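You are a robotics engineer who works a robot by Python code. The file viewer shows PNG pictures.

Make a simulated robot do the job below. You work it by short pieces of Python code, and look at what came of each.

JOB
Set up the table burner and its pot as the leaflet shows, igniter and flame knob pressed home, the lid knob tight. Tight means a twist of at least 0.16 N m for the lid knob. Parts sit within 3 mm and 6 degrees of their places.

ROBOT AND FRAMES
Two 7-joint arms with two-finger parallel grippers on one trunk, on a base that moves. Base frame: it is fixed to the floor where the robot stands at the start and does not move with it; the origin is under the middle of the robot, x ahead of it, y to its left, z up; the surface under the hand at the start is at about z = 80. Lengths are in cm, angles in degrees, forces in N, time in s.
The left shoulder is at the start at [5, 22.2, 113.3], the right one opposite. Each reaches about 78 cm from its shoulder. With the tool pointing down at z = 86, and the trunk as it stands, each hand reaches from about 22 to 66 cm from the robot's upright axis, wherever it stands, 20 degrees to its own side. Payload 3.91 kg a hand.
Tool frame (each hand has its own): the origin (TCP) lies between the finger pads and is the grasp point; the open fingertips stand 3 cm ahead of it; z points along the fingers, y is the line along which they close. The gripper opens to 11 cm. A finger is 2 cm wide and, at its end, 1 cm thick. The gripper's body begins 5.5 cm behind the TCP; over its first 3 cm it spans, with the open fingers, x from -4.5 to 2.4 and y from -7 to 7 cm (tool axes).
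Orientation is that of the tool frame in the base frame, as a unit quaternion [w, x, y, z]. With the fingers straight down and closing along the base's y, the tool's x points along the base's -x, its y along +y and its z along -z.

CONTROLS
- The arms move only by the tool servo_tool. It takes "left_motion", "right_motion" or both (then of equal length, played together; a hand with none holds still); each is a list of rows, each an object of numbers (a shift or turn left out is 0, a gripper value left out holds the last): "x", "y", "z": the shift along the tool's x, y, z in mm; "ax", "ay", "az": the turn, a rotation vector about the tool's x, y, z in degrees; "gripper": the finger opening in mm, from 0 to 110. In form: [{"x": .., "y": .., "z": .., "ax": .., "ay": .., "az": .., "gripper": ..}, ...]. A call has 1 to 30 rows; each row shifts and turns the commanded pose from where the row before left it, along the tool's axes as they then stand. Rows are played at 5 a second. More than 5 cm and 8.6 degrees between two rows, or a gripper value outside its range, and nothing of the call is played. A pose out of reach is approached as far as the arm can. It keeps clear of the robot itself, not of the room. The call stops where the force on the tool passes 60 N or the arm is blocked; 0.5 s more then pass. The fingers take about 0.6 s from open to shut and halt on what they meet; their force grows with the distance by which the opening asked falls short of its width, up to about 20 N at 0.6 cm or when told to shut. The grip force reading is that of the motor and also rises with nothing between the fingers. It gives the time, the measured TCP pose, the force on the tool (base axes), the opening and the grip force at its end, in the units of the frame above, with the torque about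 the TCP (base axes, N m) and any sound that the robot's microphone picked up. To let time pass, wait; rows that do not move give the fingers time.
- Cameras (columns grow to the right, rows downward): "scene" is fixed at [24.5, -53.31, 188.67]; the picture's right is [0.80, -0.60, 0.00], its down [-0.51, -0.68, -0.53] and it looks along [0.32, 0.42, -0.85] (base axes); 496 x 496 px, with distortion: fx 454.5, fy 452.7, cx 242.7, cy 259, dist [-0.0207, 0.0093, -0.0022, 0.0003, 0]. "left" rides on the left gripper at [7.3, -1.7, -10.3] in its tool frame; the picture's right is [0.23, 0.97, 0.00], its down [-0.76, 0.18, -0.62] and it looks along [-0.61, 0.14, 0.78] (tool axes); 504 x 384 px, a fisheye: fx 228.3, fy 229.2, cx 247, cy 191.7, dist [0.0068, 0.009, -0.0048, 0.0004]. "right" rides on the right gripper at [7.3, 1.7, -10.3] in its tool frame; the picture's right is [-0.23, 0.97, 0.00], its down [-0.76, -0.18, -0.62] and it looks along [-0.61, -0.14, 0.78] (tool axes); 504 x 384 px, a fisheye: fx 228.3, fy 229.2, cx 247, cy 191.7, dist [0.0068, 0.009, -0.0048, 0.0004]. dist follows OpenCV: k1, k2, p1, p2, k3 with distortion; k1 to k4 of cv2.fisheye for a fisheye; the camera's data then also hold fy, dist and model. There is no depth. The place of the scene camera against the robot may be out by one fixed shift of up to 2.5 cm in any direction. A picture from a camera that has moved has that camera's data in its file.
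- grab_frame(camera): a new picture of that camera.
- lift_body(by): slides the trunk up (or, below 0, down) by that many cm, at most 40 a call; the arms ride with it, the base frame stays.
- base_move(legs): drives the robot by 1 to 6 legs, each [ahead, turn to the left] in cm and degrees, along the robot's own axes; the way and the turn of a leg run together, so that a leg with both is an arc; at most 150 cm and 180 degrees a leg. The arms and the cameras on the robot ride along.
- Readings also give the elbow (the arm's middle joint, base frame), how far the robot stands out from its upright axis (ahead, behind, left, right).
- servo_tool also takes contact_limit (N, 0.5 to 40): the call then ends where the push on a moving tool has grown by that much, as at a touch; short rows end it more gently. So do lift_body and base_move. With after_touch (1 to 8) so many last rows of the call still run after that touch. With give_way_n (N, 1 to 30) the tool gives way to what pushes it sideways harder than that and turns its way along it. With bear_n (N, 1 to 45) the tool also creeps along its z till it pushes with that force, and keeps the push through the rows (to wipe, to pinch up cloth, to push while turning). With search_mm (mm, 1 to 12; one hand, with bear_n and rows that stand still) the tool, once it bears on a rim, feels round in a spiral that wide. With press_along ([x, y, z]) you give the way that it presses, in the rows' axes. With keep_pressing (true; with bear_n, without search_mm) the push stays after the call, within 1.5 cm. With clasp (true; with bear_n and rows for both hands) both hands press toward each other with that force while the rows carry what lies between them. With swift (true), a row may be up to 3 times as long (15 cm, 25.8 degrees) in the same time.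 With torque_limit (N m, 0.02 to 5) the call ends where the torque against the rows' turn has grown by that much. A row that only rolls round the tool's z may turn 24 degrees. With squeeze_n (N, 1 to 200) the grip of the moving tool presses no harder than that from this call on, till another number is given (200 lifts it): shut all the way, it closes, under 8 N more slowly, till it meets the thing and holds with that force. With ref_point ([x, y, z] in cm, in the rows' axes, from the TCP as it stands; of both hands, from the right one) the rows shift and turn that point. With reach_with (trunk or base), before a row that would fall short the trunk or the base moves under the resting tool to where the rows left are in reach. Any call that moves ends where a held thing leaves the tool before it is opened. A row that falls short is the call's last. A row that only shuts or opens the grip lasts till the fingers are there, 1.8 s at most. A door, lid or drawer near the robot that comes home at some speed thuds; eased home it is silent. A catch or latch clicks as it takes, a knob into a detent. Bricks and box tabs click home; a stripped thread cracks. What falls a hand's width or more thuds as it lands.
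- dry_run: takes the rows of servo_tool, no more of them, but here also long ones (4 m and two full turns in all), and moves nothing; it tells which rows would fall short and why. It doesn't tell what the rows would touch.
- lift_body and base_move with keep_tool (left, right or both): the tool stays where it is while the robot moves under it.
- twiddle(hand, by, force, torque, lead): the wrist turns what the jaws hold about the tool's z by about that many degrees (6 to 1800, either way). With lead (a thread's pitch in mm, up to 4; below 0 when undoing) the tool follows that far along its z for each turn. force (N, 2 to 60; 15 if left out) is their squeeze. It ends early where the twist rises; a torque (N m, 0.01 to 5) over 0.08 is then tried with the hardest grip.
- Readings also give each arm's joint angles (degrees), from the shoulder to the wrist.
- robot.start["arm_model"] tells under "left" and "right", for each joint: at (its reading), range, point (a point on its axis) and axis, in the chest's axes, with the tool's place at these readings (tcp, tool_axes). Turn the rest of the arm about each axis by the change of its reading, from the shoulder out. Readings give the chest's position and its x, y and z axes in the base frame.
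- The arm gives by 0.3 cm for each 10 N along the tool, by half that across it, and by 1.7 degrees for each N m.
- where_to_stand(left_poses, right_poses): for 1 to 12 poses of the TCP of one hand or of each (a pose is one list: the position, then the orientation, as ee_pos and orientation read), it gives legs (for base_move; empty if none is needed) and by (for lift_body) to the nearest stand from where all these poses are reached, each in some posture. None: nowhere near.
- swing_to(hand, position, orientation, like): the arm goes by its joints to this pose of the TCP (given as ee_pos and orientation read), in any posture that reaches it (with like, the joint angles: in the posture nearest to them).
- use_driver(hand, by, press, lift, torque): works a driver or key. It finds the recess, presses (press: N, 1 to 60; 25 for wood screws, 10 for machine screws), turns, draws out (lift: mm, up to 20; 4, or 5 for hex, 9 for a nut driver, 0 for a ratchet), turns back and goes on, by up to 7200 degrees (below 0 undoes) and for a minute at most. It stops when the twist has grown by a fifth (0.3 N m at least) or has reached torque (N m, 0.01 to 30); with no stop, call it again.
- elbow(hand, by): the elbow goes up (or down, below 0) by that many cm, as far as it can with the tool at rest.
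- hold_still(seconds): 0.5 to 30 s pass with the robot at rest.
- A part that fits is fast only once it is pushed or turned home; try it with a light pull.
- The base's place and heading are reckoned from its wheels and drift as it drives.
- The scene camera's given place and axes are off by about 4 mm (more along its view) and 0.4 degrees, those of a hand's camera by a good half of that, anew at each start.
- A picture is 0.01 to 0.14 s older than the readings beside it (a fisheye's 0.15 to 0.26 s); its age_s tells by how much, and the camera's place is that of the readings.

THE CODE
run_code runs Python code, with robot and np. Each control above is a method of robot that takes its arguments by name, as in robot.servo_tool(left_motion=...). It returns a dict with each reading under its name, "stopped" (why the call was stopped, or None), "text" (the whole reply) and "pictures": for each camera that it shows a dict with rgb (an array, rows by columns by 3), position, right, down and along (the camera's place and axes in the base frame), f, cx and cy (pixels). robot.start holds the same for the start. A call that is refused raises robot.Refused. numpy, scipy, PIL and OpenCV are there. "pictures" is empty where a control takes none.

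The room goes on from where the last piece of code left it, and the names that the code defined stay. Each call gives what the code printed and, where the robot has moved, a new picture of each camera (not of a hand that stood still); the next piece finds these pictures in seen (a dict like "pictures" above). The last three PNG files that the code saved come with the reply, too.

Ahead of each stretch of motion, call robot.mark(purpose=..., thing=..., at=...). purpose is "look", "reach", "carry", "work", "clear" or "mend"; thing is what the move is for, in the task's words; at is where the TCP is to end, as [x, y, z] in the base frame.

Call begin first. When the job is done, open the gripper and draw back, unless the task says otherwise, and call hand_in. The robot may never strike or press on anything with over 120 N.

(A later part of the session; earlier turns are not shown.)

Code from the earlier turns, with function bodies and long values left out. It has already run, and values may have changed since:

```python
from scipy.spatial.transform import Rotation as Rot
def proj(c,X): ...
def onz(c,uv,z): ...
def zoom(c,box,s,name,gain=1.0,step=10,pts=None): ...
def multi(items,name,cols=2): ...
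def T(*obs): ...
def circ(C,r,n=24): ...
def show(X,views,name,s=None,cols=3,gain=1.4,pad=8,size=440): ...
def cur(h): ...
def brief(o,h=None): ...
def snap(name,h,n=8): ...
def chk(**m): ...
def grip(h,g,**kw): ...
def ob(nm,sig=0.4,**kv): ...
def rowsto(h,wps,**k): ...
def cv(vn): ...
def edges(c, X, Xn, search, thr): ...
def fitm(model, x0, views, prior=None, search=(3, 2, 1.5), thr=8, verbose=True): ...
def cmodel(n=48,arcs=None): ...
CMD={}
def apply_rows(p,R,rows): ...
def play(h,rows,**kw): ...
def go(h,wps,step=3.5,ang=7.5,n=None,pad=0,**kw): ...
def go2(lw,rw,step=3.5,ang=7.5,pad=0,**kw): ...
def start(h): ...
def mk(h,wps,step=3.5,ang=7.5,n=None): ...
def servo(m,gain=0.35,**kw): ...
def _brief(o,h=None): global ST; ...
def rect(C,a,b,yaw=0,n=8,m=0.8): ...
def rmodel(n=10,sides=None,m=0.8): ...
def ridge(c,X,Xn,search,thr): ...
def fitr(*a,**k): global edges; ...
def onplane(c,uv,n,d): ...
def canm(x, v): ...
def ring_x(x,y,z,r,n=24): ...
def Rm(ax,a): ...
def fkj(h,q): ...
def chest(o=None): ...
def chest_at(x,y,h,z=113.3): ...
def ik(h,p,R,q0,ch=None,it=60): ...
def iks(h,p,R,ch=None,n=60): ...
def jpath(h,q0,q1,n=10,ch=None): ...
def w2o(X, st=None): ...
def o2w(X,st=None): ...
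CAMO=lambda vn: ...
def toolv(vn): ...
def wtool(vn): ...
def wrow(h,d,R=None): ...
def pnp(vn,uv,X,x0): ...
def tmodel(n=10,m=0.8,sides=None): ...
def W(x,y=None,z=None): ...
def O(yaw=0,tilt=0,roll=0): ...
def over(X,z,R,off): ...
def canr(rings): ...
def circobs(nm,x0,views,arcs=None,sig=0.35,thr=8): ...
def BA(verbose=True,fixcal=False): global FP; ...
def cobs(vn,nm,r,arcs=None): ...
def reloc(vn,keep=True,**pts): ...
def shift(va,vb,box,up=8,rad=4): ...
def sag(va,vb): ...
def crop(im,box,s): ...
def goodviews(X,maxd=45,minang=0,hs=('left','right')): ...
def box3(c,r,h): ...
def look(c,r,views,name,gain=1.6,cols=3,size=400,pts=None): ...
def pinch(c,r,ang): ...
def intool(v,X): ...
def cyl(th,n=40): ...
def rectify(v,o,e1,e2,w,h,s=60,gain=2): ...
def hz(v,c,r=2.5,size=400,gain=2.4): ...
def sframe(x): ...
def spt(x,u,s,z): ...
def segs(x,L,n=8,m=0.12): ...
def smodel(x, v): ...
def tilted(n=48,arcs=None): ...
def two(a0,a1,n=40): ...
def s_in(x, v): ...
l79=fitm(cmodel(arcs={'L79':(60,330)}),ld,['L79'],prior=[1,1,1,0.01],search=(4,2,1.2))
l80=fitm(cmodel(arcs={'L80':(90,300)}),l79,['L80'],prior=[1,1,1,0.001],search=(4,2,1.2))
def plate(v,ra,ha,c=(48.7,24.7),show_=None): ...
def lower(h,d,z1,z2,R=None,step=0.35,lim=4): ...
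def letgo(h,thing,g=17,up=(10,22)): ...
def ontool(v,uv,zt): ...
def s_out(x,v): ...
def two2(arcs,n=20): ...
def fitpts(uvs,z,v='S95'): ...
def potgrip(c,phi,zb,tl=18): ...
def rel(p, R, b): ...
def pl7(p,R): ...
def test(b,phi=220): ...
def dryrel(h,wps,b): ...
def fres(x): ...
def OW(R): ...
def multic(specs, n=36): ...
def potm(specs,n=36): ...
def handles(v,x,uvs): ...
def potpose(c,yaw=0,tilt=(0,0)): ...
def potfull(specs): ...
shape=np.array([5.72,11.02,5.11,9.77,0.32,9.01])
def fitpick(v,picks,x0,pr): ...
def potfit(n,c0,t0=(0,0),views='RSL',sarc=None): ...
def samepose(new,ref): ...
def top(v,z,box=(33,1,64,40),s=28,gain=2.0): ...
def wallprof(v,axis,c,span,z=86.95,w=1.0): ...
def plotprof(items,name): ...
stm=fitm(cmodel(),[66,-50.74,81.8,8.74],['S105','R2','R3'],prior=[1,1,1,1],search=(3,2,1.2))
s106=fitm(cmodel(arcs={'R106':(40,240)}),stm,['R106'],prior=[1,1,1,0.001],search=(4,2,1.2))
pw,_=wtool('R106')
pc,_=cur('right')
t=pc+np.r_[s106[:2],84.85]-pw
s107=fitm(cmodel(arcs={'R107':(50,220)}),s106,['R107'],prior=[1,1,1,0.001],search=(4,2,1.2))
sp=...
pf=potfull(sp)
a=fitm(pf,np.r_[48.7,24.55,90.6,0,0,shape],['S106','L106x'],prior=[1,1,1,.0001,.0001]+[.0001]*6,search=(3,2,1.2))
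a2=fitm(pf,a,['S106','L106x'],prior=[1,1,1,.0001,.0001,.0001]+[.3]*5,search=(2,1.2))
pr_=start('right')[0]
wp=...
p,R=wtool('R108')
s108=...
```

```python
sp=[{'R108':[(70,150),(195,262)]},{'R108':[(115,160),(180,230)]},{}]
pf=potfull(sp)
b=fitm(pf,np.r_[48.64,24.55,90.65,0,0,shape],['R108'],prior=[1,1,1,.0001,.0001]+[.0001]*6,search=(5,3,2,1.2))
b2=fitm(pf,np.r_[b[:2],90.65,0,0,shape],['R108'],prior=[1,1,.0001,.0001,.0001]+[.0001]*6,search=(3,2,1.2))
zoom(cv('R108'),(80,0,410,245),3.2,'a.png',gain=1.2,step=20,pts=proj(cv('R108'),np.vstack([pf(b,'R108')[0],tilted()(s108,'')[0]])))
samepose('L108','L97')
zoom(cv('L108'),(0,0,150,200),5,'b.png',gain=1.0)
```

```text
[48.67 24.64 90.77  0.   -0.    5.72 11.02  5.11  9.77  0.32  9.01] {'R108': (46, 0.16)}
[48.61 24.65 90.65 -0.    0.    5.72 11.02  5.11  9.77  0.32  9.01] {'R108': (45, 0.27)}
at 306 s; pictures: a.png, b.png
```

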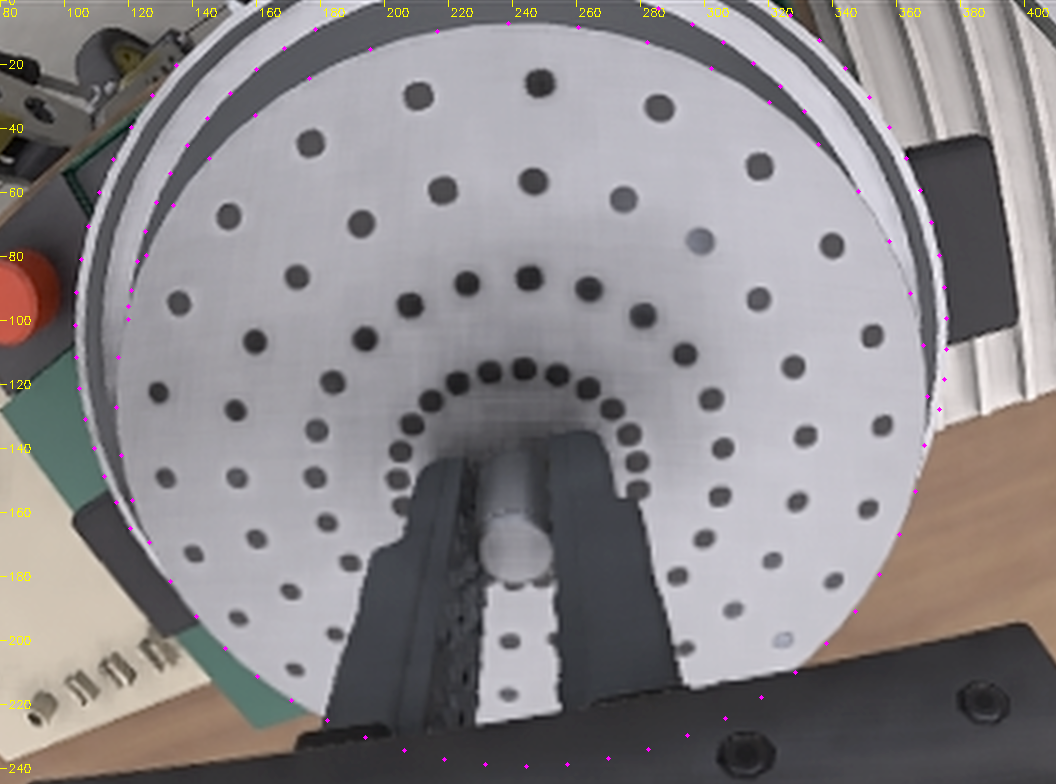

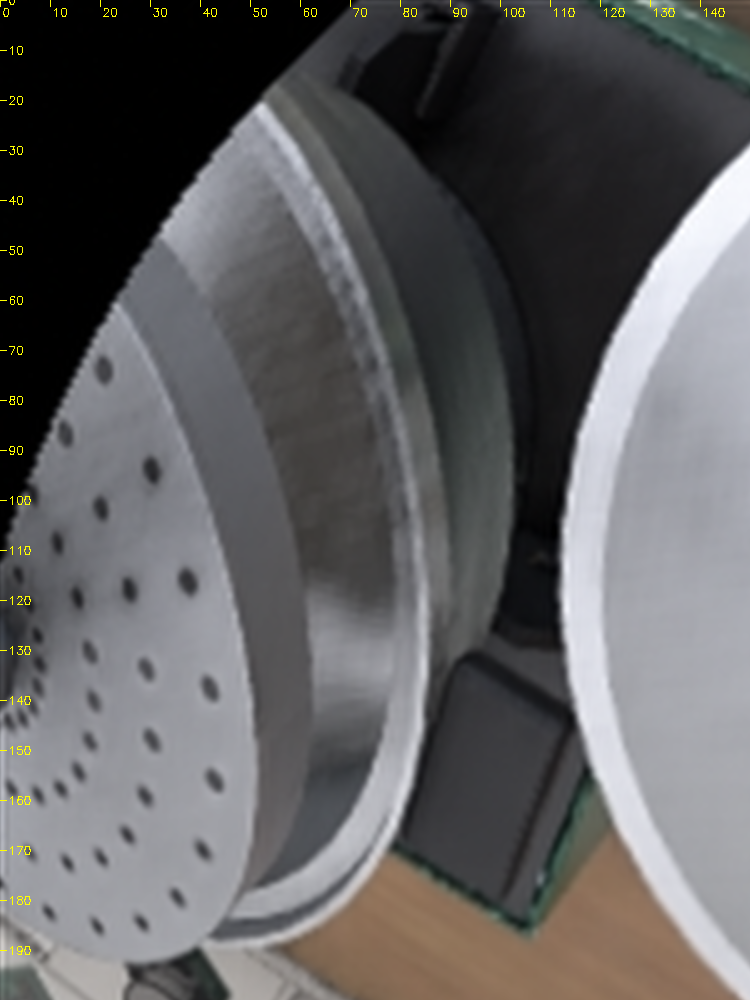

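```python
p,R=cur('right'); CMD['right']=(p,start('right')[1]); t=p+[-0.58,-0.09,0]
o=go('right',[([t[0],t[1],100.8],O(-10)),([t[0],t[1],97.2],O(-10))],step=1.2,pad=1)
snap('R109','right'); p,R=wtool('R109'); print(p)
s109=fitm(tilted(arcs={'R109':(85,255)}),np.r_[p+R.apply([0,0,3.25]),8.76,0,0],['R109'],prior=[1,1,1,0.001,2,2],search=(3,2,1.2)); print(intool('R109',s109))
sp=[{'R109':[(40,125),(215,285)]},{'R109':[(50,135),(205,280)]},{}]
pf=potfull(sp)
b=fitm(pf,np.r_[48.64,24.6,90.7,0,0,shape],['R109'],prior=[1,1,1,.0001,.0001]+[.0001]*6,search=(5,3,2,1.2))
zoom(cv('R109'),(50,0,440,245),2.7,'a.png',gain=1.2,step=20,pts=proj(cv('R109'),np.vstack([pf(b,'R109')[0],tilted()(s109,'')[0]])))
```

```text
t=307.1
 right p=[47.96, 24.31, 97.09] F=[-0.1, 0.6, -1.7] M=[-0.02, 0.01, -0.01] gap=1.5 gf=19.9 q=[95.3, -20.9, -90.2, 56.1, -84.7, 91.0, -84.2]
  cam right [47.93 24.36 96.93] [ 0.     0.001 -1.   ] -10.0
   err vs cmd [-0.06 -0.07 -0.27] [ 0.06 -0.01 -0.23]
[48.58033799 24.62442932 96.92831947]
[48.56 24.65 93.73  8.76  0.34 -0.15] {'R109': (48, 0.08)}
[0.02723439 0.01289297 3.20017667]
[48.65 24.63 90.57 -0.   -0.    5.72 11.02  5.11  9.77  0.32  9.01] {'R109': (69, 0.17)}
at 307 s; pictures: scene, right, a.png
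```

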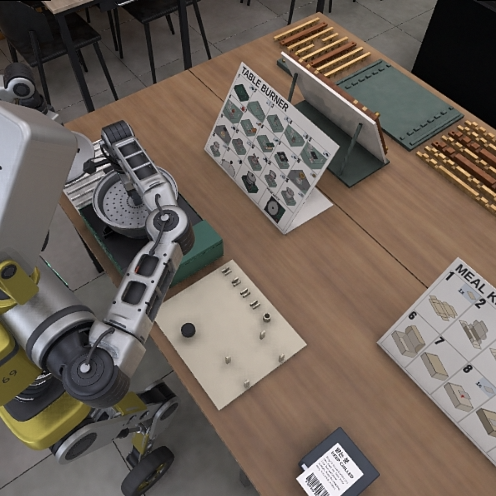

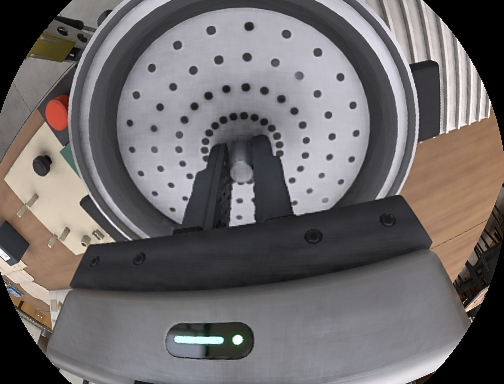

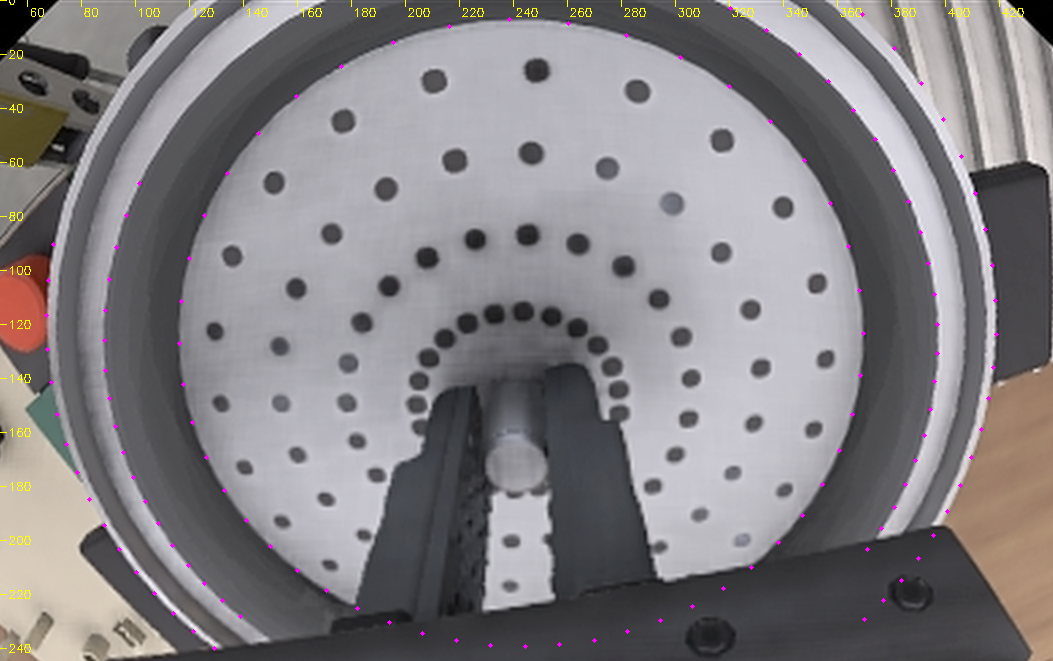

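```python
o=lower('right',(0.06,0.06),96.6,95.0,R=O(-10),step=0.25)
snap('R110','right'); p,R=wtool('R110'); print(p)
s110=fitm(tilted(arcs={'R110':(85,255)}),np.r_[p+R.apply([0,0,3.25]),8.76,0,0],['R110'],prior=[1,1,1,0.001,2,2],search=(3,2,1.2)); print(intool('R110',s110))
sp=[{'R110':[(45,120),(220,280)]},{'R110':[(55,130),(210,275)]},{}]
pf=potfull(sp)
b=fitm(pf,np.r_[48.64,24.6,90.6,0,0,shape],['R110'],prior=[1,1,1,.0001,.0001]+[.0001]*6,search=(5,3,2,1.2))
```

```text
t=309.1
 right p=[47.89, 24.4, 96.04] F=[0.6, -0.1, -2.2] M=[0.02, 0.03, 0.01] gap=1.5 gf=19.8 q=[94.1, -20.8, -91.1, 56.5, -85.3, 90.0, -84.0]
 | stopped in row 8 (right hand): the force on the tool changed by as much as was asked; the commanded pose now lies on the row's line, as far along as the tool got
  cam right [47.86 24.32 96.09] [-0.001 -0.    -1.   ] -10.1
[48.50334079 24.58295431 96.09355444]
[48.46 24.62 92.86  8.76 -0.37 -0.32] {'R110': (48, 0.16)}
[0.04977475 0.02742708 3.23115839]
[48.57 24.58 90.82 -0.   -0.    5.72 11.02  5.11  9.77  0.32  9.01] {'R110': (62, 0.22)}
at 309 s; pictures: scene, right
```

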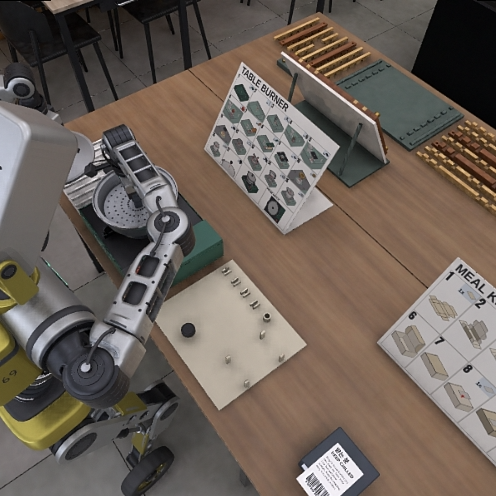

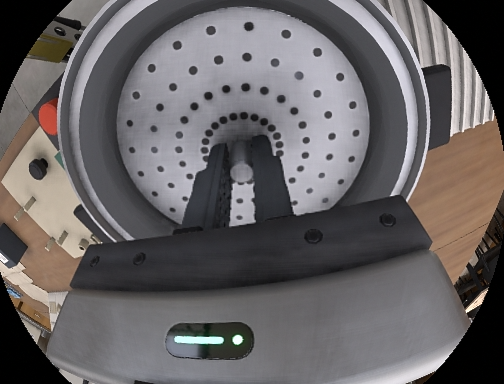

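```python
p,R=start('right')
robot.mark(purpose='clear',thing='steamer plate',at=[float(p[0]),float(p[1]),102.0])
o=play('right',[dict(z=1.0),dict(gripper=28),dict(z=0.0),dict(z=-10),dict(z=-22),dict(z=-30),dict(x=0.0)])
snap('R111','right'); p,R=wtool('R111')
s111=fitm(cmodel(arcs={'R111':(60,280)}),[48.55,24.6,92.7,8.76],['R111'],prior=[1,1,1,0.001],search=(3,2,1.2))
pf=potfull([{'R111':[(55,150),(195,275)]},{'R111':[(60,155),(190,270)]},{}])
b=fitm(pf,np.r_[48.64,24.6,90.7,0,0,shape],['R111'],prior=[1,1,1,.0001,.0001]+[.0001]*6,search=(5,3,2,1.2))
# knob: top disc, top of the drum, bottom of the drum, foot of the stem
km=multic([{'R13':(0,350),'R17':(0,350),'R20':(0,350),'R64':(0,350),'R96':(0,350)},{'R13':(10,160),'R17':(140,290),'R20':(50,180)},{'R13':(30,140),'R17':(160,270),'R20':(60,170),'R47':(-100,0)},{'R20':(80,150),'R47':(-90,-10)}],n=20)
kb=fitm(km,[41.1,-9.8,83.15,1.35,82.75,1.8,81.7,1.8,80.3,0.95],['R13','R17','R20','R47','R96'],prior=[.5]*10,search=(3,2,1.2),thr=3)
ims=[]
for v in ('R13','R17','R20','R47'):
    uv=proj(cv(v),np.array([[41.1,-9.8,82]]))[0]; r=3/np.linalg.norm(cv(v)['position']-[41.1,-9.8,82])*228
    ims.append((cv(v),(uv[0]-r,uv[1]-r,uv[0]+r,uv[1]+r),230/r,2.2,proj(cv(v),km(kb,v)[0])))
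multi(ims,'a.png')
```

```text
t=311.4
 right p=[47.9, 24.44, 102.14] F=[0.5, -0.5, 0.3] M=[-0.05, -0.02, 0.04] gap=2.81 gf=0.1 q=[100.6, -21.6, -86.3, 53.7, -81.9, 95.6, -85.2]
  cam right [ 47.87  24.28 102.13] [ 0.    -0.001 -1.   ] -10.0
   err vs cmd [ 0.   -0.04 -0.06] [-0.01 -0.08  0.07]
[48.46 24.57 92.77  8.76] {'R111': (48, 0.36)}
[48.66 24.52 90.7  -0.   -0.    5.72 11.02  5.11  9.77  0.32  9.01] {'R111': (78, 0.14)}
[41.01 -9.7  83.38  1.37 82.99  1.77 81.83  1.76 80.54  1.06] {'R13': (60, 0.27), 'R17': (59, 0.25), 'R20': (80, 0.36), 'R47': (39, 0.3), 'R96': (13, 0.38)}
at 311 s; pictures: scene, right, a.png
```

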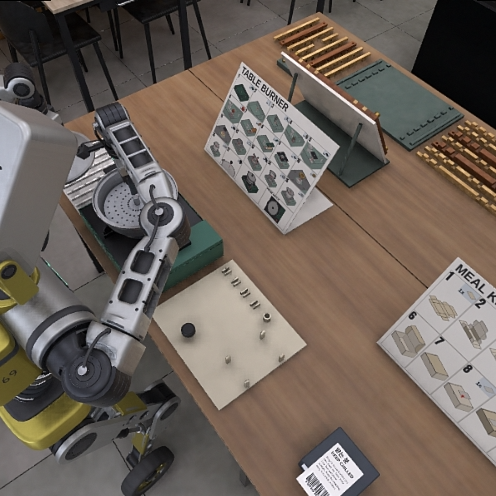

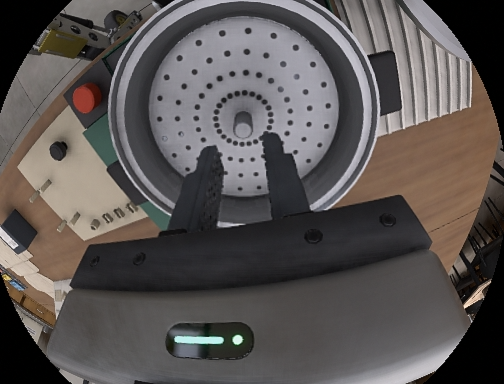

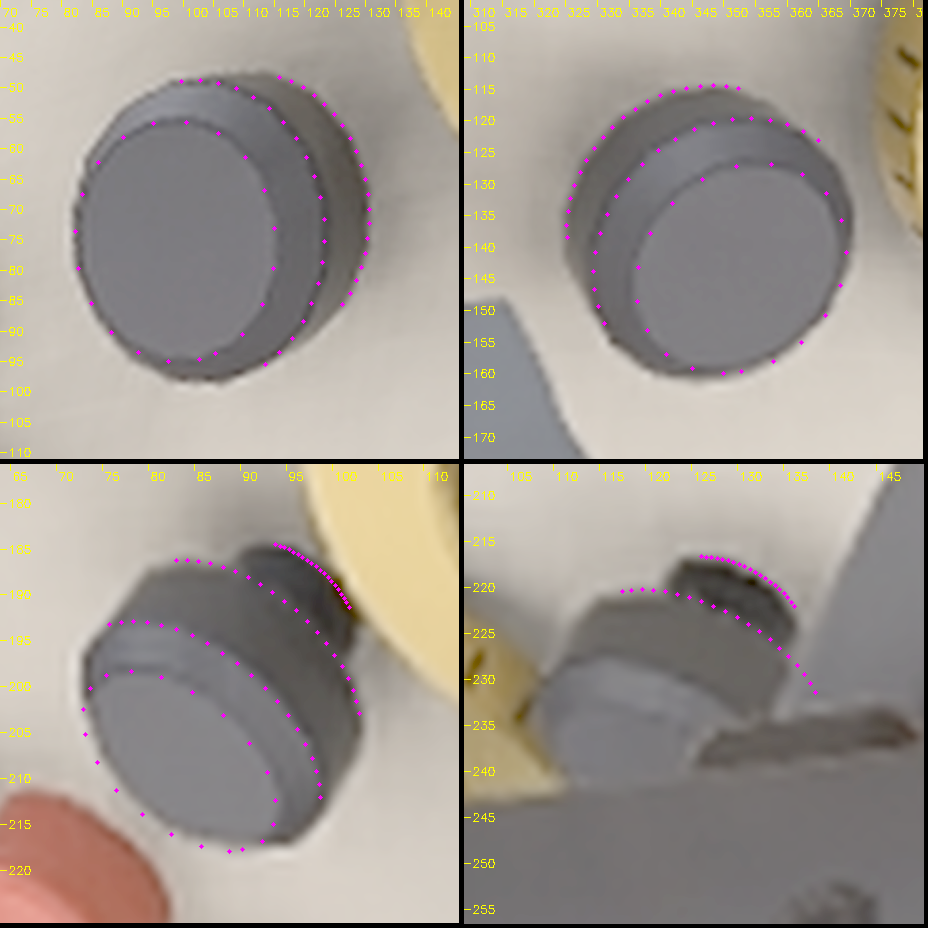

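```python
robot.mark(purpose='reach',thing='lid knob',at=W(41.01,-9.7,84.6).tolist())
wp=[(W(47,14,102),O(-10)),(W(42,-6,95),O(-5),54),(W(41.01,-9.7,89),O(0),54)]
o=go('right',wp,step=3.4,pad=1)
for v,h in (('R112','right'),('L112','left'),('S112','scene')): snap(v,h)
print(wtool('R112')[0])
samepose('L112','L97')
pf=potfull([{'S112':[(-70,70),(108,255)],'L112x':[(0,185)]},{'S112':[(-30,150)],'L112x':[(0,90)]},{}])
a=fitm(pf,np.r_[48.64,24.55,90.67,0,0,shape],['S112','L112x'],prior=[1,1,1,.0001,.0001]+[.0001]*6,search=(3,2,1.2))
sj=fitm(cmodel(arcs={'S112':(-10,160),'L112x':(-40,60)}),[48.5,24.6,92.7,8.76],['S112','L112x'],prior=[1,1,1,0.001],search=(3,2,1.2))
multi([(cv('S112'),(85,152,185,245),6.5,1.2,proj(cv('S112'),cmodel()(sj,'')[0])),(cv('L112x'),(0,15,120,205),4,1.0,proj(cv('L112x'),cmodel()(sj,'')[0]))],'a.png')
zoom(cv('R112'),(205,90,280,165),10,'b.png',gain=2,step=5)
```

```text
t=314.7
 right p=[40.48, -9.87, 88.96] F=[0.0, 0.1, 0.8] M=[0.05, -0.04, 0.0] gap=5.42 gf=0.1 q=[85.1, 49.0, -97.2, 138.4, -100.3, 85.5, -81.8]
  cam right [40.51 -9.81 89.02] [ 0.002 -0.007 -1.   ] 0.5
   err vs cmd [0.02 0.18 0.02] [-0.38 -0.11  0.33]
[41.03177233 -9.51890489 89.01608436]
[48.64 24.57 90.64 -0.    0.    5.72 11.02  5.11  9.77  0.32  9.01] {'S112': (116, 0.17), 'L112x': (64, 0.08)}
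[48.51 24.63 92.71  8.76] {'S112': (48, 0.07), 'L112x': (48, 0.09)}
at 315 s; pictures: scene, right, a.png, b.png
```

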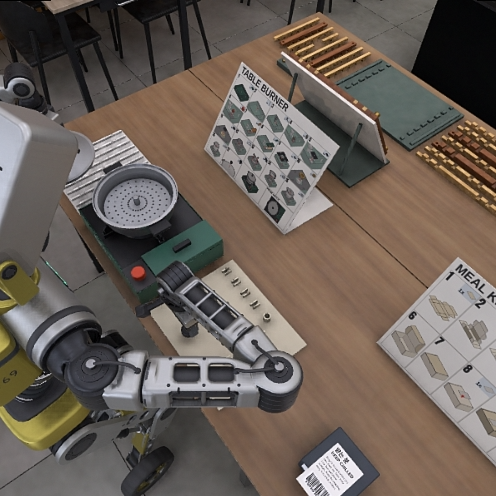

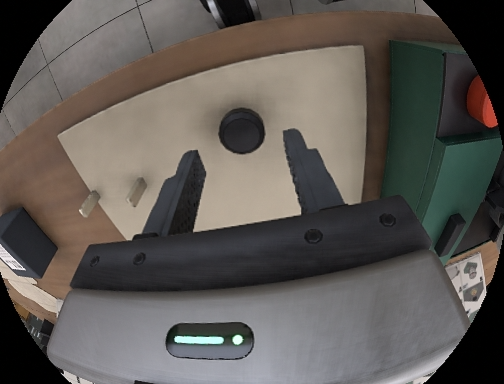

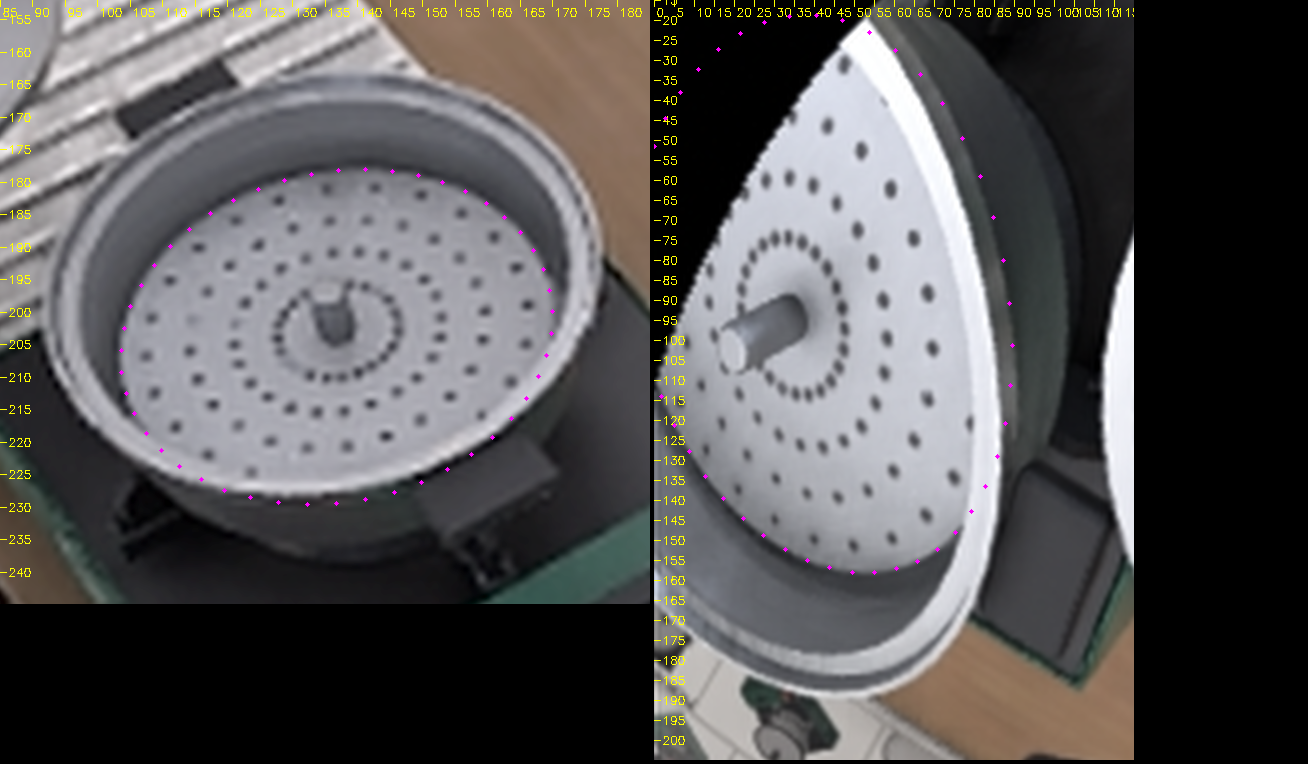

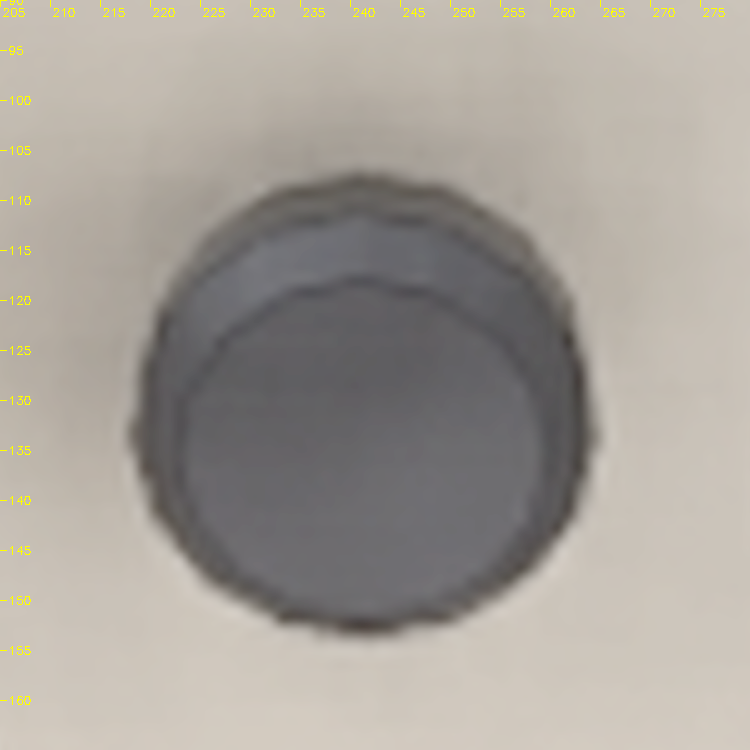

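```python
def kfit(v,c,az,zp=0.001):
    m=multic([{v:(0,350)},{v:(az+70,az+120)},{v:(az-65,az+65)},{v:(az-120,az-70)}],n=20)
    return fitm(m,[c[0],c[1],c[2],1.37,c[2]-0.4,1.77,c[2]-1.55,1.77,c[2]-0.4,1.77],[v],prior=[1,1]+[0.0001]*8,search=(4,2,1.2),thr=3)
k112=kfit('R112',[41.01,-9.7,83.38],170)
pw,_=wtool('R112'); pc,_=cur('right'); CMD['right']=(pc,start('right')[1])
tr=pc+np.r_[k112[:2],84.6]-pw
robot.mark(purpose='carry',thing='lid (left hand); right hand reaches for the lid knob',at=W(48.62,24.62,101.2).tolist())
o=go2([(W(42,38,104),O(24)),(W(48.0,26,104),O(20)),(W(48.62,24.62,103),O(20))],[(tr,O(11),50)],step=2.6,pad=1)
for v,h in (('R113','right'),('L113','left'),('S113','scene')): snap(v,h)
k113=kfit('R113',k112[:3],185); print(intool('R113',k113))
p,R=wtool('L113'); print(p)
l113=fitm(tilted(arcs={'L113':(100,310)}),np.r_[p+R.apply([0,0,4.81]),10.43,0,0],['L113'],prior=[1,1,1,0.001,3,3],search=(4,2,1.2)); print(intool('L113',l113))
zoom(cv('S113'),(80,140,200,250),8.5,'a.png',gain=1.3)
zoom(cv('L113'),(80,0,420,245),3.1,'b.png',gain=1.0,step=20)
```

```text
[41.06 -9.64 83.38  1.37 82.98  1.77 81.83  1.77 82.98  1.77] {'R112': (76, 0.41)}
t=317.4
 left p=[47.87, 24.46, 103.01] F=[0.8, 1.3, -2.6] M=[0.04, 0.01, -0.04] gap=0.53 gf=20.6 q=[95.0, 46.6, -78.7, 110.5, 98.4, -102.7, 76.6]
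 right p=[40.65, -10.03, 84.56] F=[0.5, -0.2, -0.6] M=[0.03, -0.01, -0.03] gap=5.03 gf=0.0 q=[79.5, 48.8, -102.6, 135.4, -109.6, 80.8, -93.5]
  cam left [ 47.84  24.34 103.  ] [ 0.003  0.003 -1.   ] 20.1
  cam right [40.66 -9.98 84.42] [-0.002  0.001 -1.   ] 11.1
   err vs cmd [-0.13 -0.02 -0.  ] [ 0.16 -0.18 -0.06]
   err vs cmd [ 0.12 -0.05 -0.18] [ 0.07  0.13 -0.09]
[41.08 -9.56 83.38  1.37 82.98  1.77 81.83  1.77 82.98  1.77] {'R113': (80, 0.39)}
[0.07498686 0.14750576 1.04396118]
[ 48.48698498  24.59630784 102.99496154]
[48.38 24.49 98.15 10.43  1.05 -1.12] {'L113': (37, 0.21)}
[ 0.15231435 -0.072218    4.8445316 ]
at 317 s; pictures: scene, right, left, a.png, b.png
```

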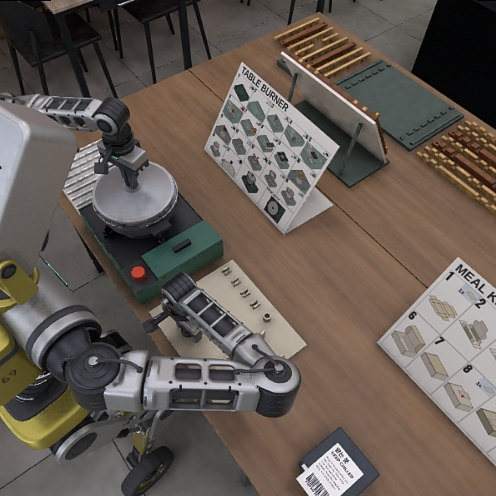

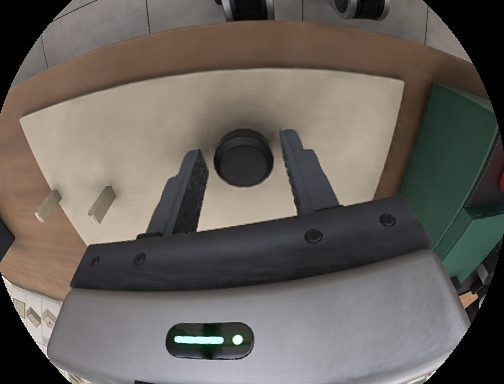

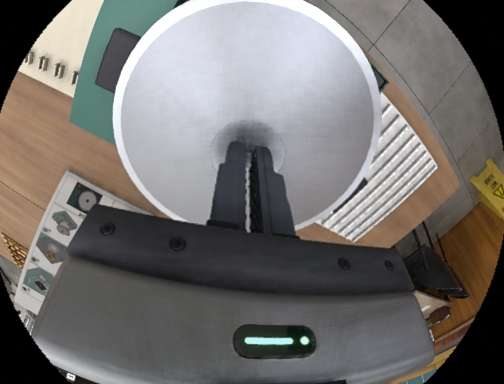

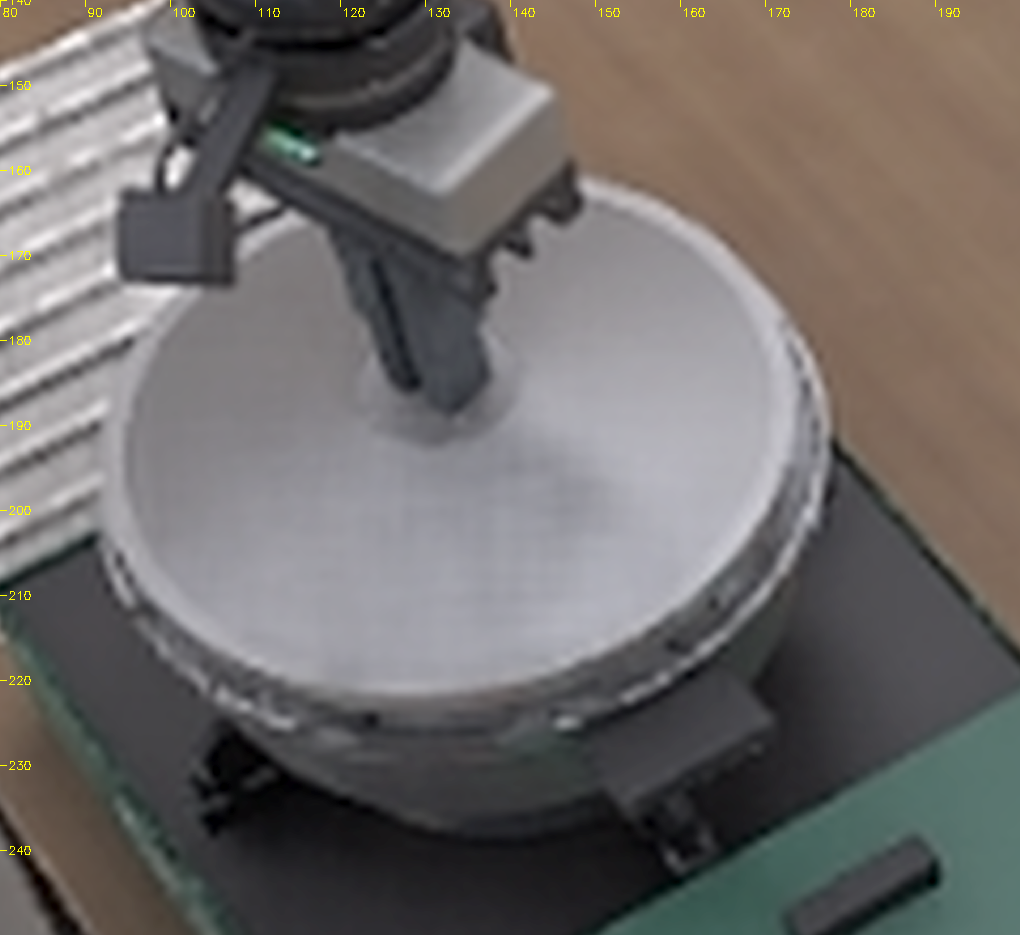

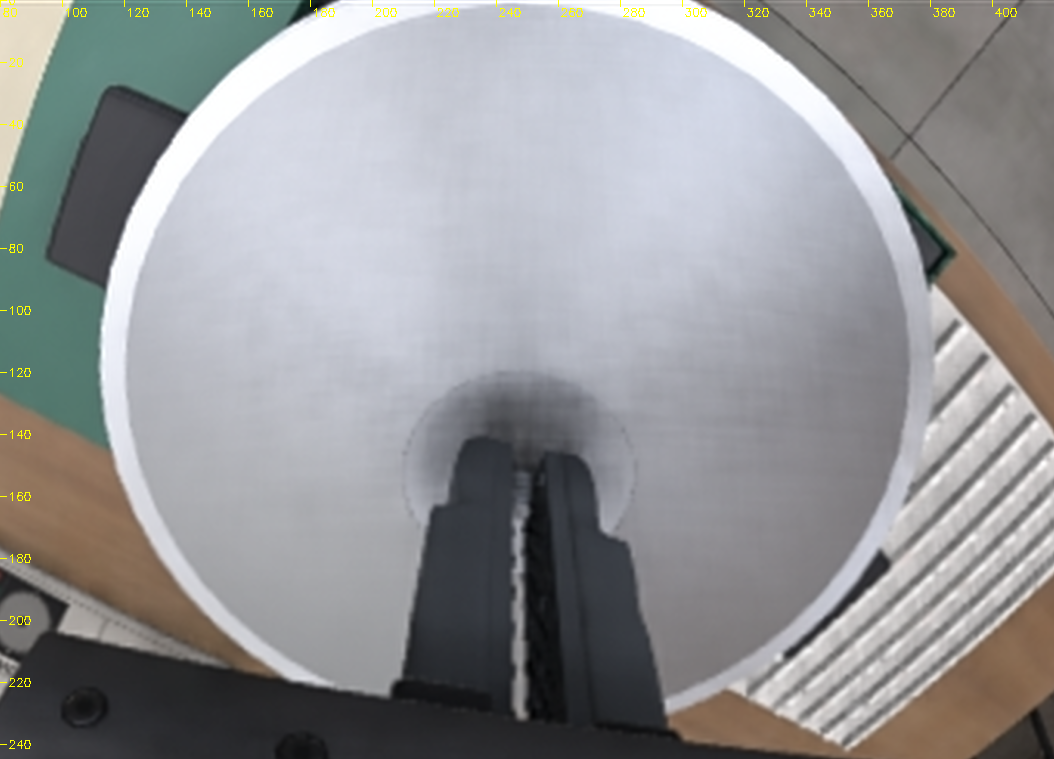

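```python
def lidm(arcs,n=30):
    def m(x,v):
        Q=Rot.from_rotvec(np.radians([x[3],x[4],0])); X=[];Xn=[]
        for r,dz,k in ((10.43,0,0),(x[5],0,1)):
            for arc in arcs[v][k]:
                a=np.radians(np.linspace(*arc,max(4,int(abs(arc[1]-arc[0])/4)))); f=lambda a:x[:3]+Q.apply(np.c_[r*np.cos(a),r*np.sin(a),dz+0*a])
                X.append(f(a)); Xn.append(f(a+0.01))
        return np.vstack(X),np.vstack(Xn)
    return m
A_={'L79':([(60,330)],[(60,330)]),'L81':([(70,170),(215,330)],[(70,330)]),'L113':([(110,170),(225,335)],[(75,335)]),'S113':([(-50,50),(190,290)],[(-70,50),(150,290)])}
lm=lidm(A_)
q=fitm(lm,np.r_[l79[:3],0,0,9.75],['L79'],prior=[1,1,1,.001,.001,1],search=(2,1.2))
q81=fitm(lm,np.r_[l80[:2],80.6,0,0,q[5]],['L81'],prior=[1,1,1,2,2,.001],search=(3,2,1.2)); print(intool('L81',q81))
p,R=wtool('L113')
q113=fitm(lm,np.r_[p+R.apply([0,0,4.81]),0,0,q[5]],['L113'],prior=[1,1,1,2,2,.001],search=(3,2,1.2)); print(intool('L113',q113))
qs=fitm(lm,q113,['S113'],prior=[1,1,.001,2,2,.001],search=(2,1.2),thr=4)
qj=fitm(lm,q113,['S113','L113'],prior=[1,1,1,2,2,.001],search=(2,1.2),thr=4)
for uv in ((94.3,83),(114,27.5),(367,182)): print(uv,onz(cv('L113'),uv,90.65+4.6).round(2))
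print(onz(cv('L113'),(388.5,81.5),86.95))
zoom(cv('S113'),(80,140,200,250),8.5,'a.png',gain=1.0,pts=proj(cv('S113'),lm(qs,'S113')[0]))
```

```text
[75.9  58.92 80.62 -0.   -0.    9.69] {'L79': (130, 0.08)}
[75.93 58.87 80.55 -0.09  0.01  9.69] {'L81': (110, 0.08)}
[0.04341921 0.00790793 4.82317686]
[48.47 24.6  98.18 -0.12  0.    9.69] {'L113': (97, 0.1)}
[0.0364822  0.00414095 4.81797894]
[48.57 24.6  98.18 -0.04  0.48  9.69] {'S113': (87, 0.09)}
[48.5  24.59 98.19 -0.06  0.39  9.69] {'S113': (85, 0.21), 'L113': (99, 0.17)}
(94.3, 83) [51.27 10.8  95.25]
(114, 27.5) [46.17 10.84 95.25]
(367, 182) [46.06 38.25 95.25]
[35.41610616 37.15178112 86.95      ]
at 317 s; pictures: a.png
```

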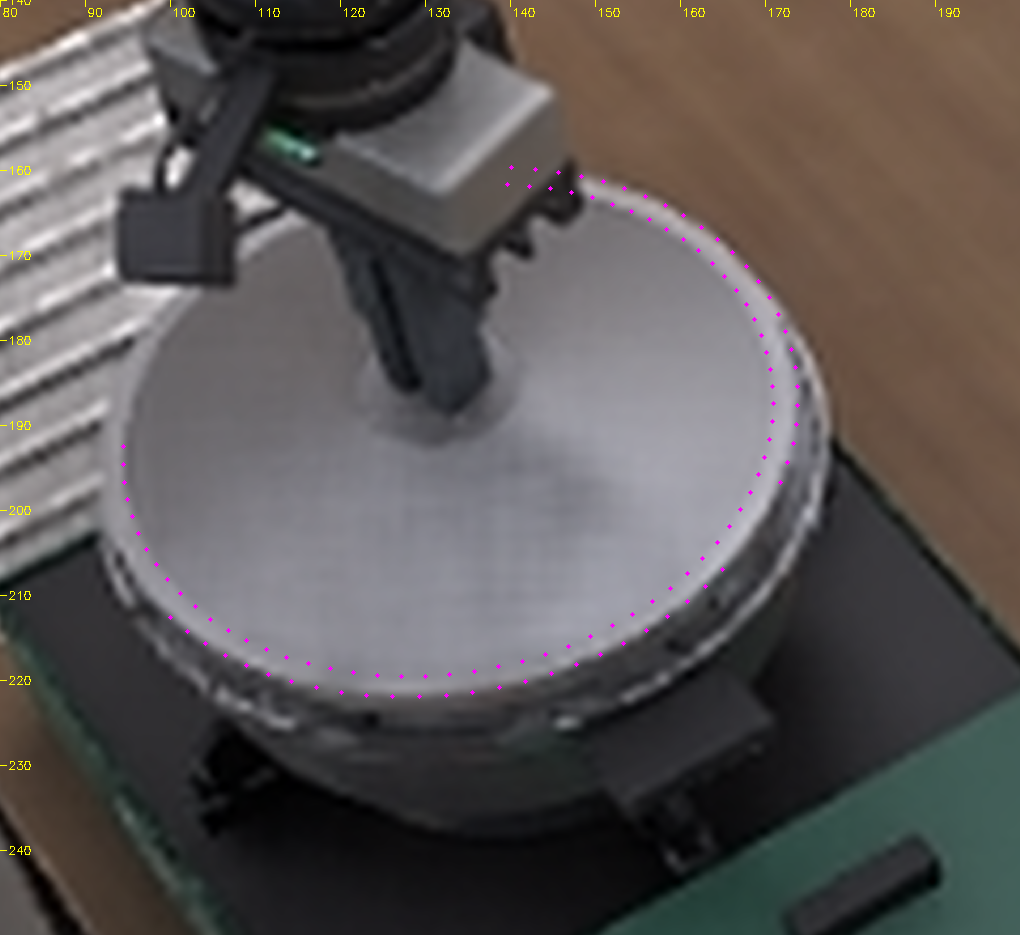

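```python
o=lower('left',(0.11,0.0),102.3,100.6,R=O(20),step=0.25)
for v,h in (('L114','left'),('S114','scene')): snap(v,h)
A_['L114']=A_['L113']; A_['S114']=A_['S113']
p,R=wtool('L114'); print(p)
q114=fitm(lm,np.r_[p+R.apply([0,0,4.81]),0,0,q[5]],['L114'],prior=[1,1,1,2,2,.001],search=(3,2,1.2)); print(intool('L114',q114))
qs=fitm(lm,q114,['S114'],prior=[1,1,.001,2,2,.001],search=(2,1.2),thr=4)
zoom(cv('S114'),(80,140,200,250),8.5,'a.png',gain=1.0)
zoom(cv('L114'),(80,0,420,245),3.1,'b.png',gain=0.8,step=20)
```

```text
t=319.7
 left p=[48.06, 24.48, 101.39] F=[1.1, 0.0, -3.0] M=[0.04, 0.0, -0.01] gap=0.53 gf=20.5 q=[93.2, 46.9, -79.5, 110.9, 96.4, -101.1, 76.2]
 | stopped in row 9 (left hand): the force on the tool changed by as much as was asked; the commanded pose now lies on the row's line, as far along as the tool got
  cam left [ 48.09  24.5  101.35] [ 0.004  0.003 -1.   ] 20.1
[ 48.73413454  24.75544728 101.34977283]
[48.73 24.76 96.53 -0.19  0.21  9.69] {'L114': (102, 0.12)}
[ 0.02695939 -0.00272452  4.8211156 ]
[48.78 24.78 96.53  0.63  0.44  9.69] {'S114': (86, 0.15)}
at 320 s; pictures: scene, left, a.png, b.png
```

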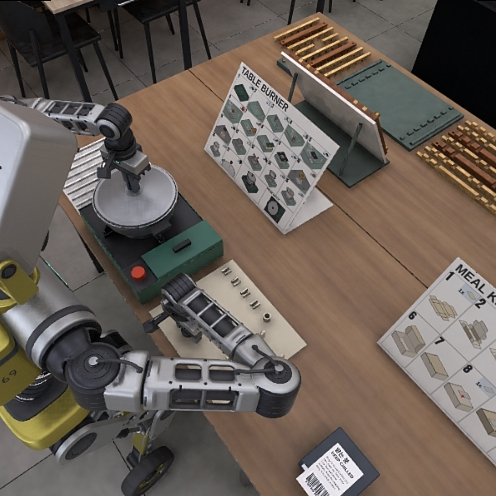

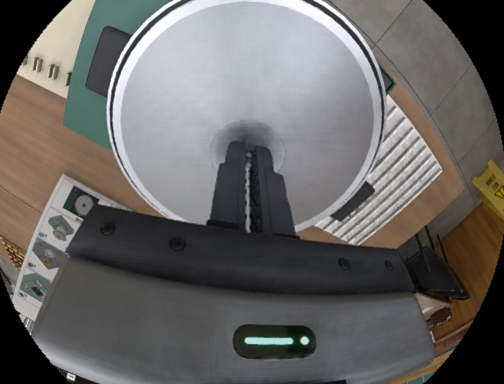

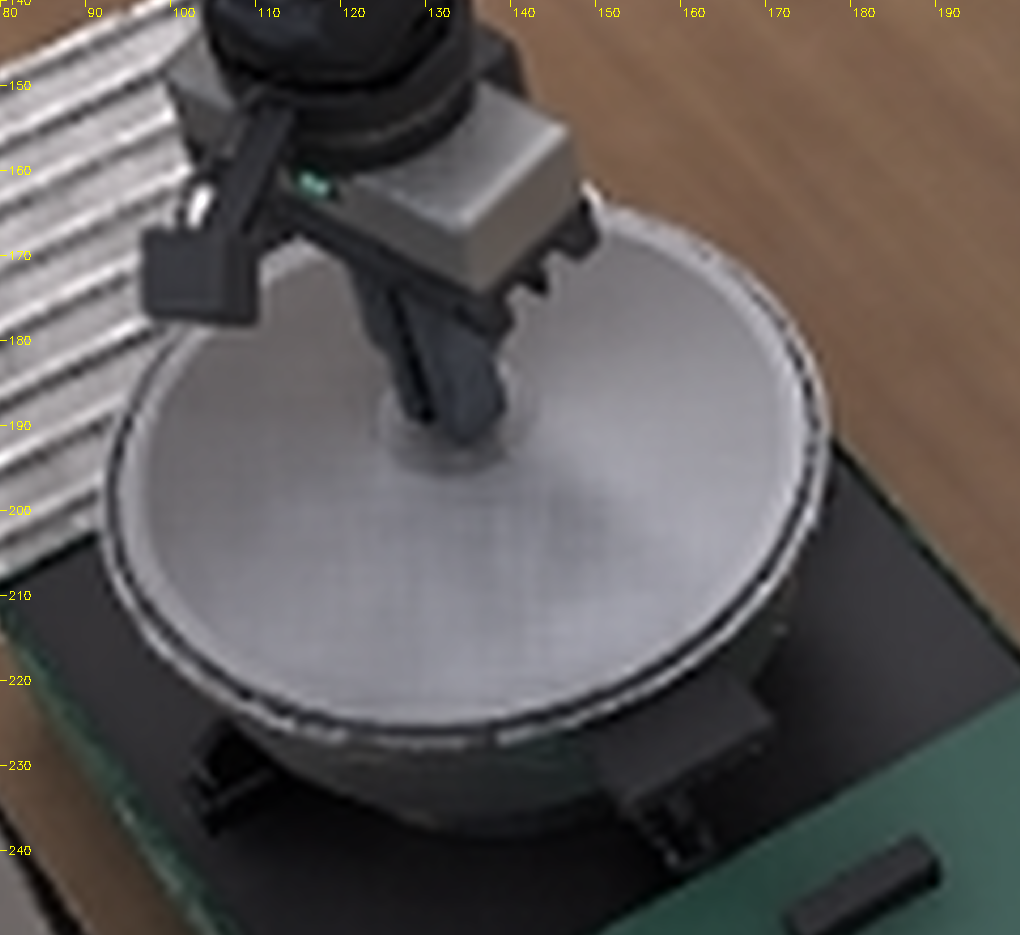

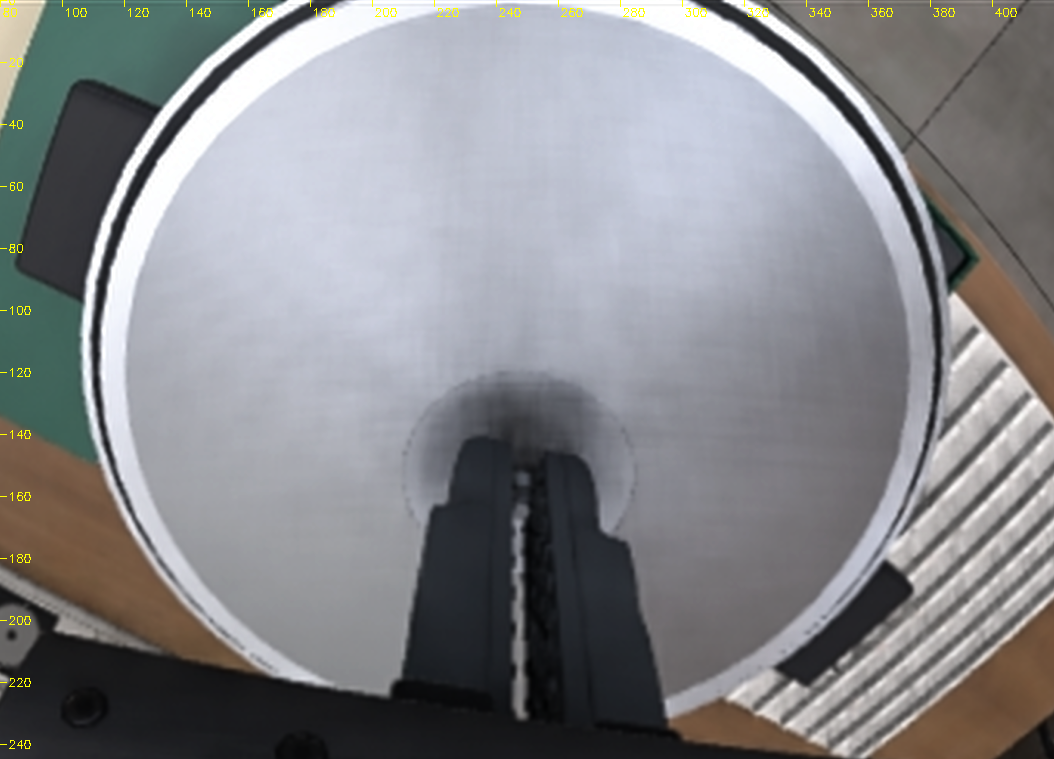

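```python
pf=potfull([{'L114':[(125,160),(232,325)]},{},{}])
b=fitm(pf,np.r_[48.66,24.6,90.65,0,0,shape],['L114'],prior=[1,1,.05,.0001,.0001]+[.0001]*6,search=(2,1.5,1.2))
zoom(cv('L114'),(80,0,420,245),3.1,'b.png',gain=0.8,step=20,pts=proj(cv('L114'),pf(b,'L114')[0]))
print(q114[:2]-b[:2])
```

```text
[48.64 24.66 90.63  0.   -0.    5.72 11.02  5.11  9.77  0.32  9.01] {'L114': (28, 0.11)}
[0.09242792 0.09407029]
at 320 s; pictures: b.png
```

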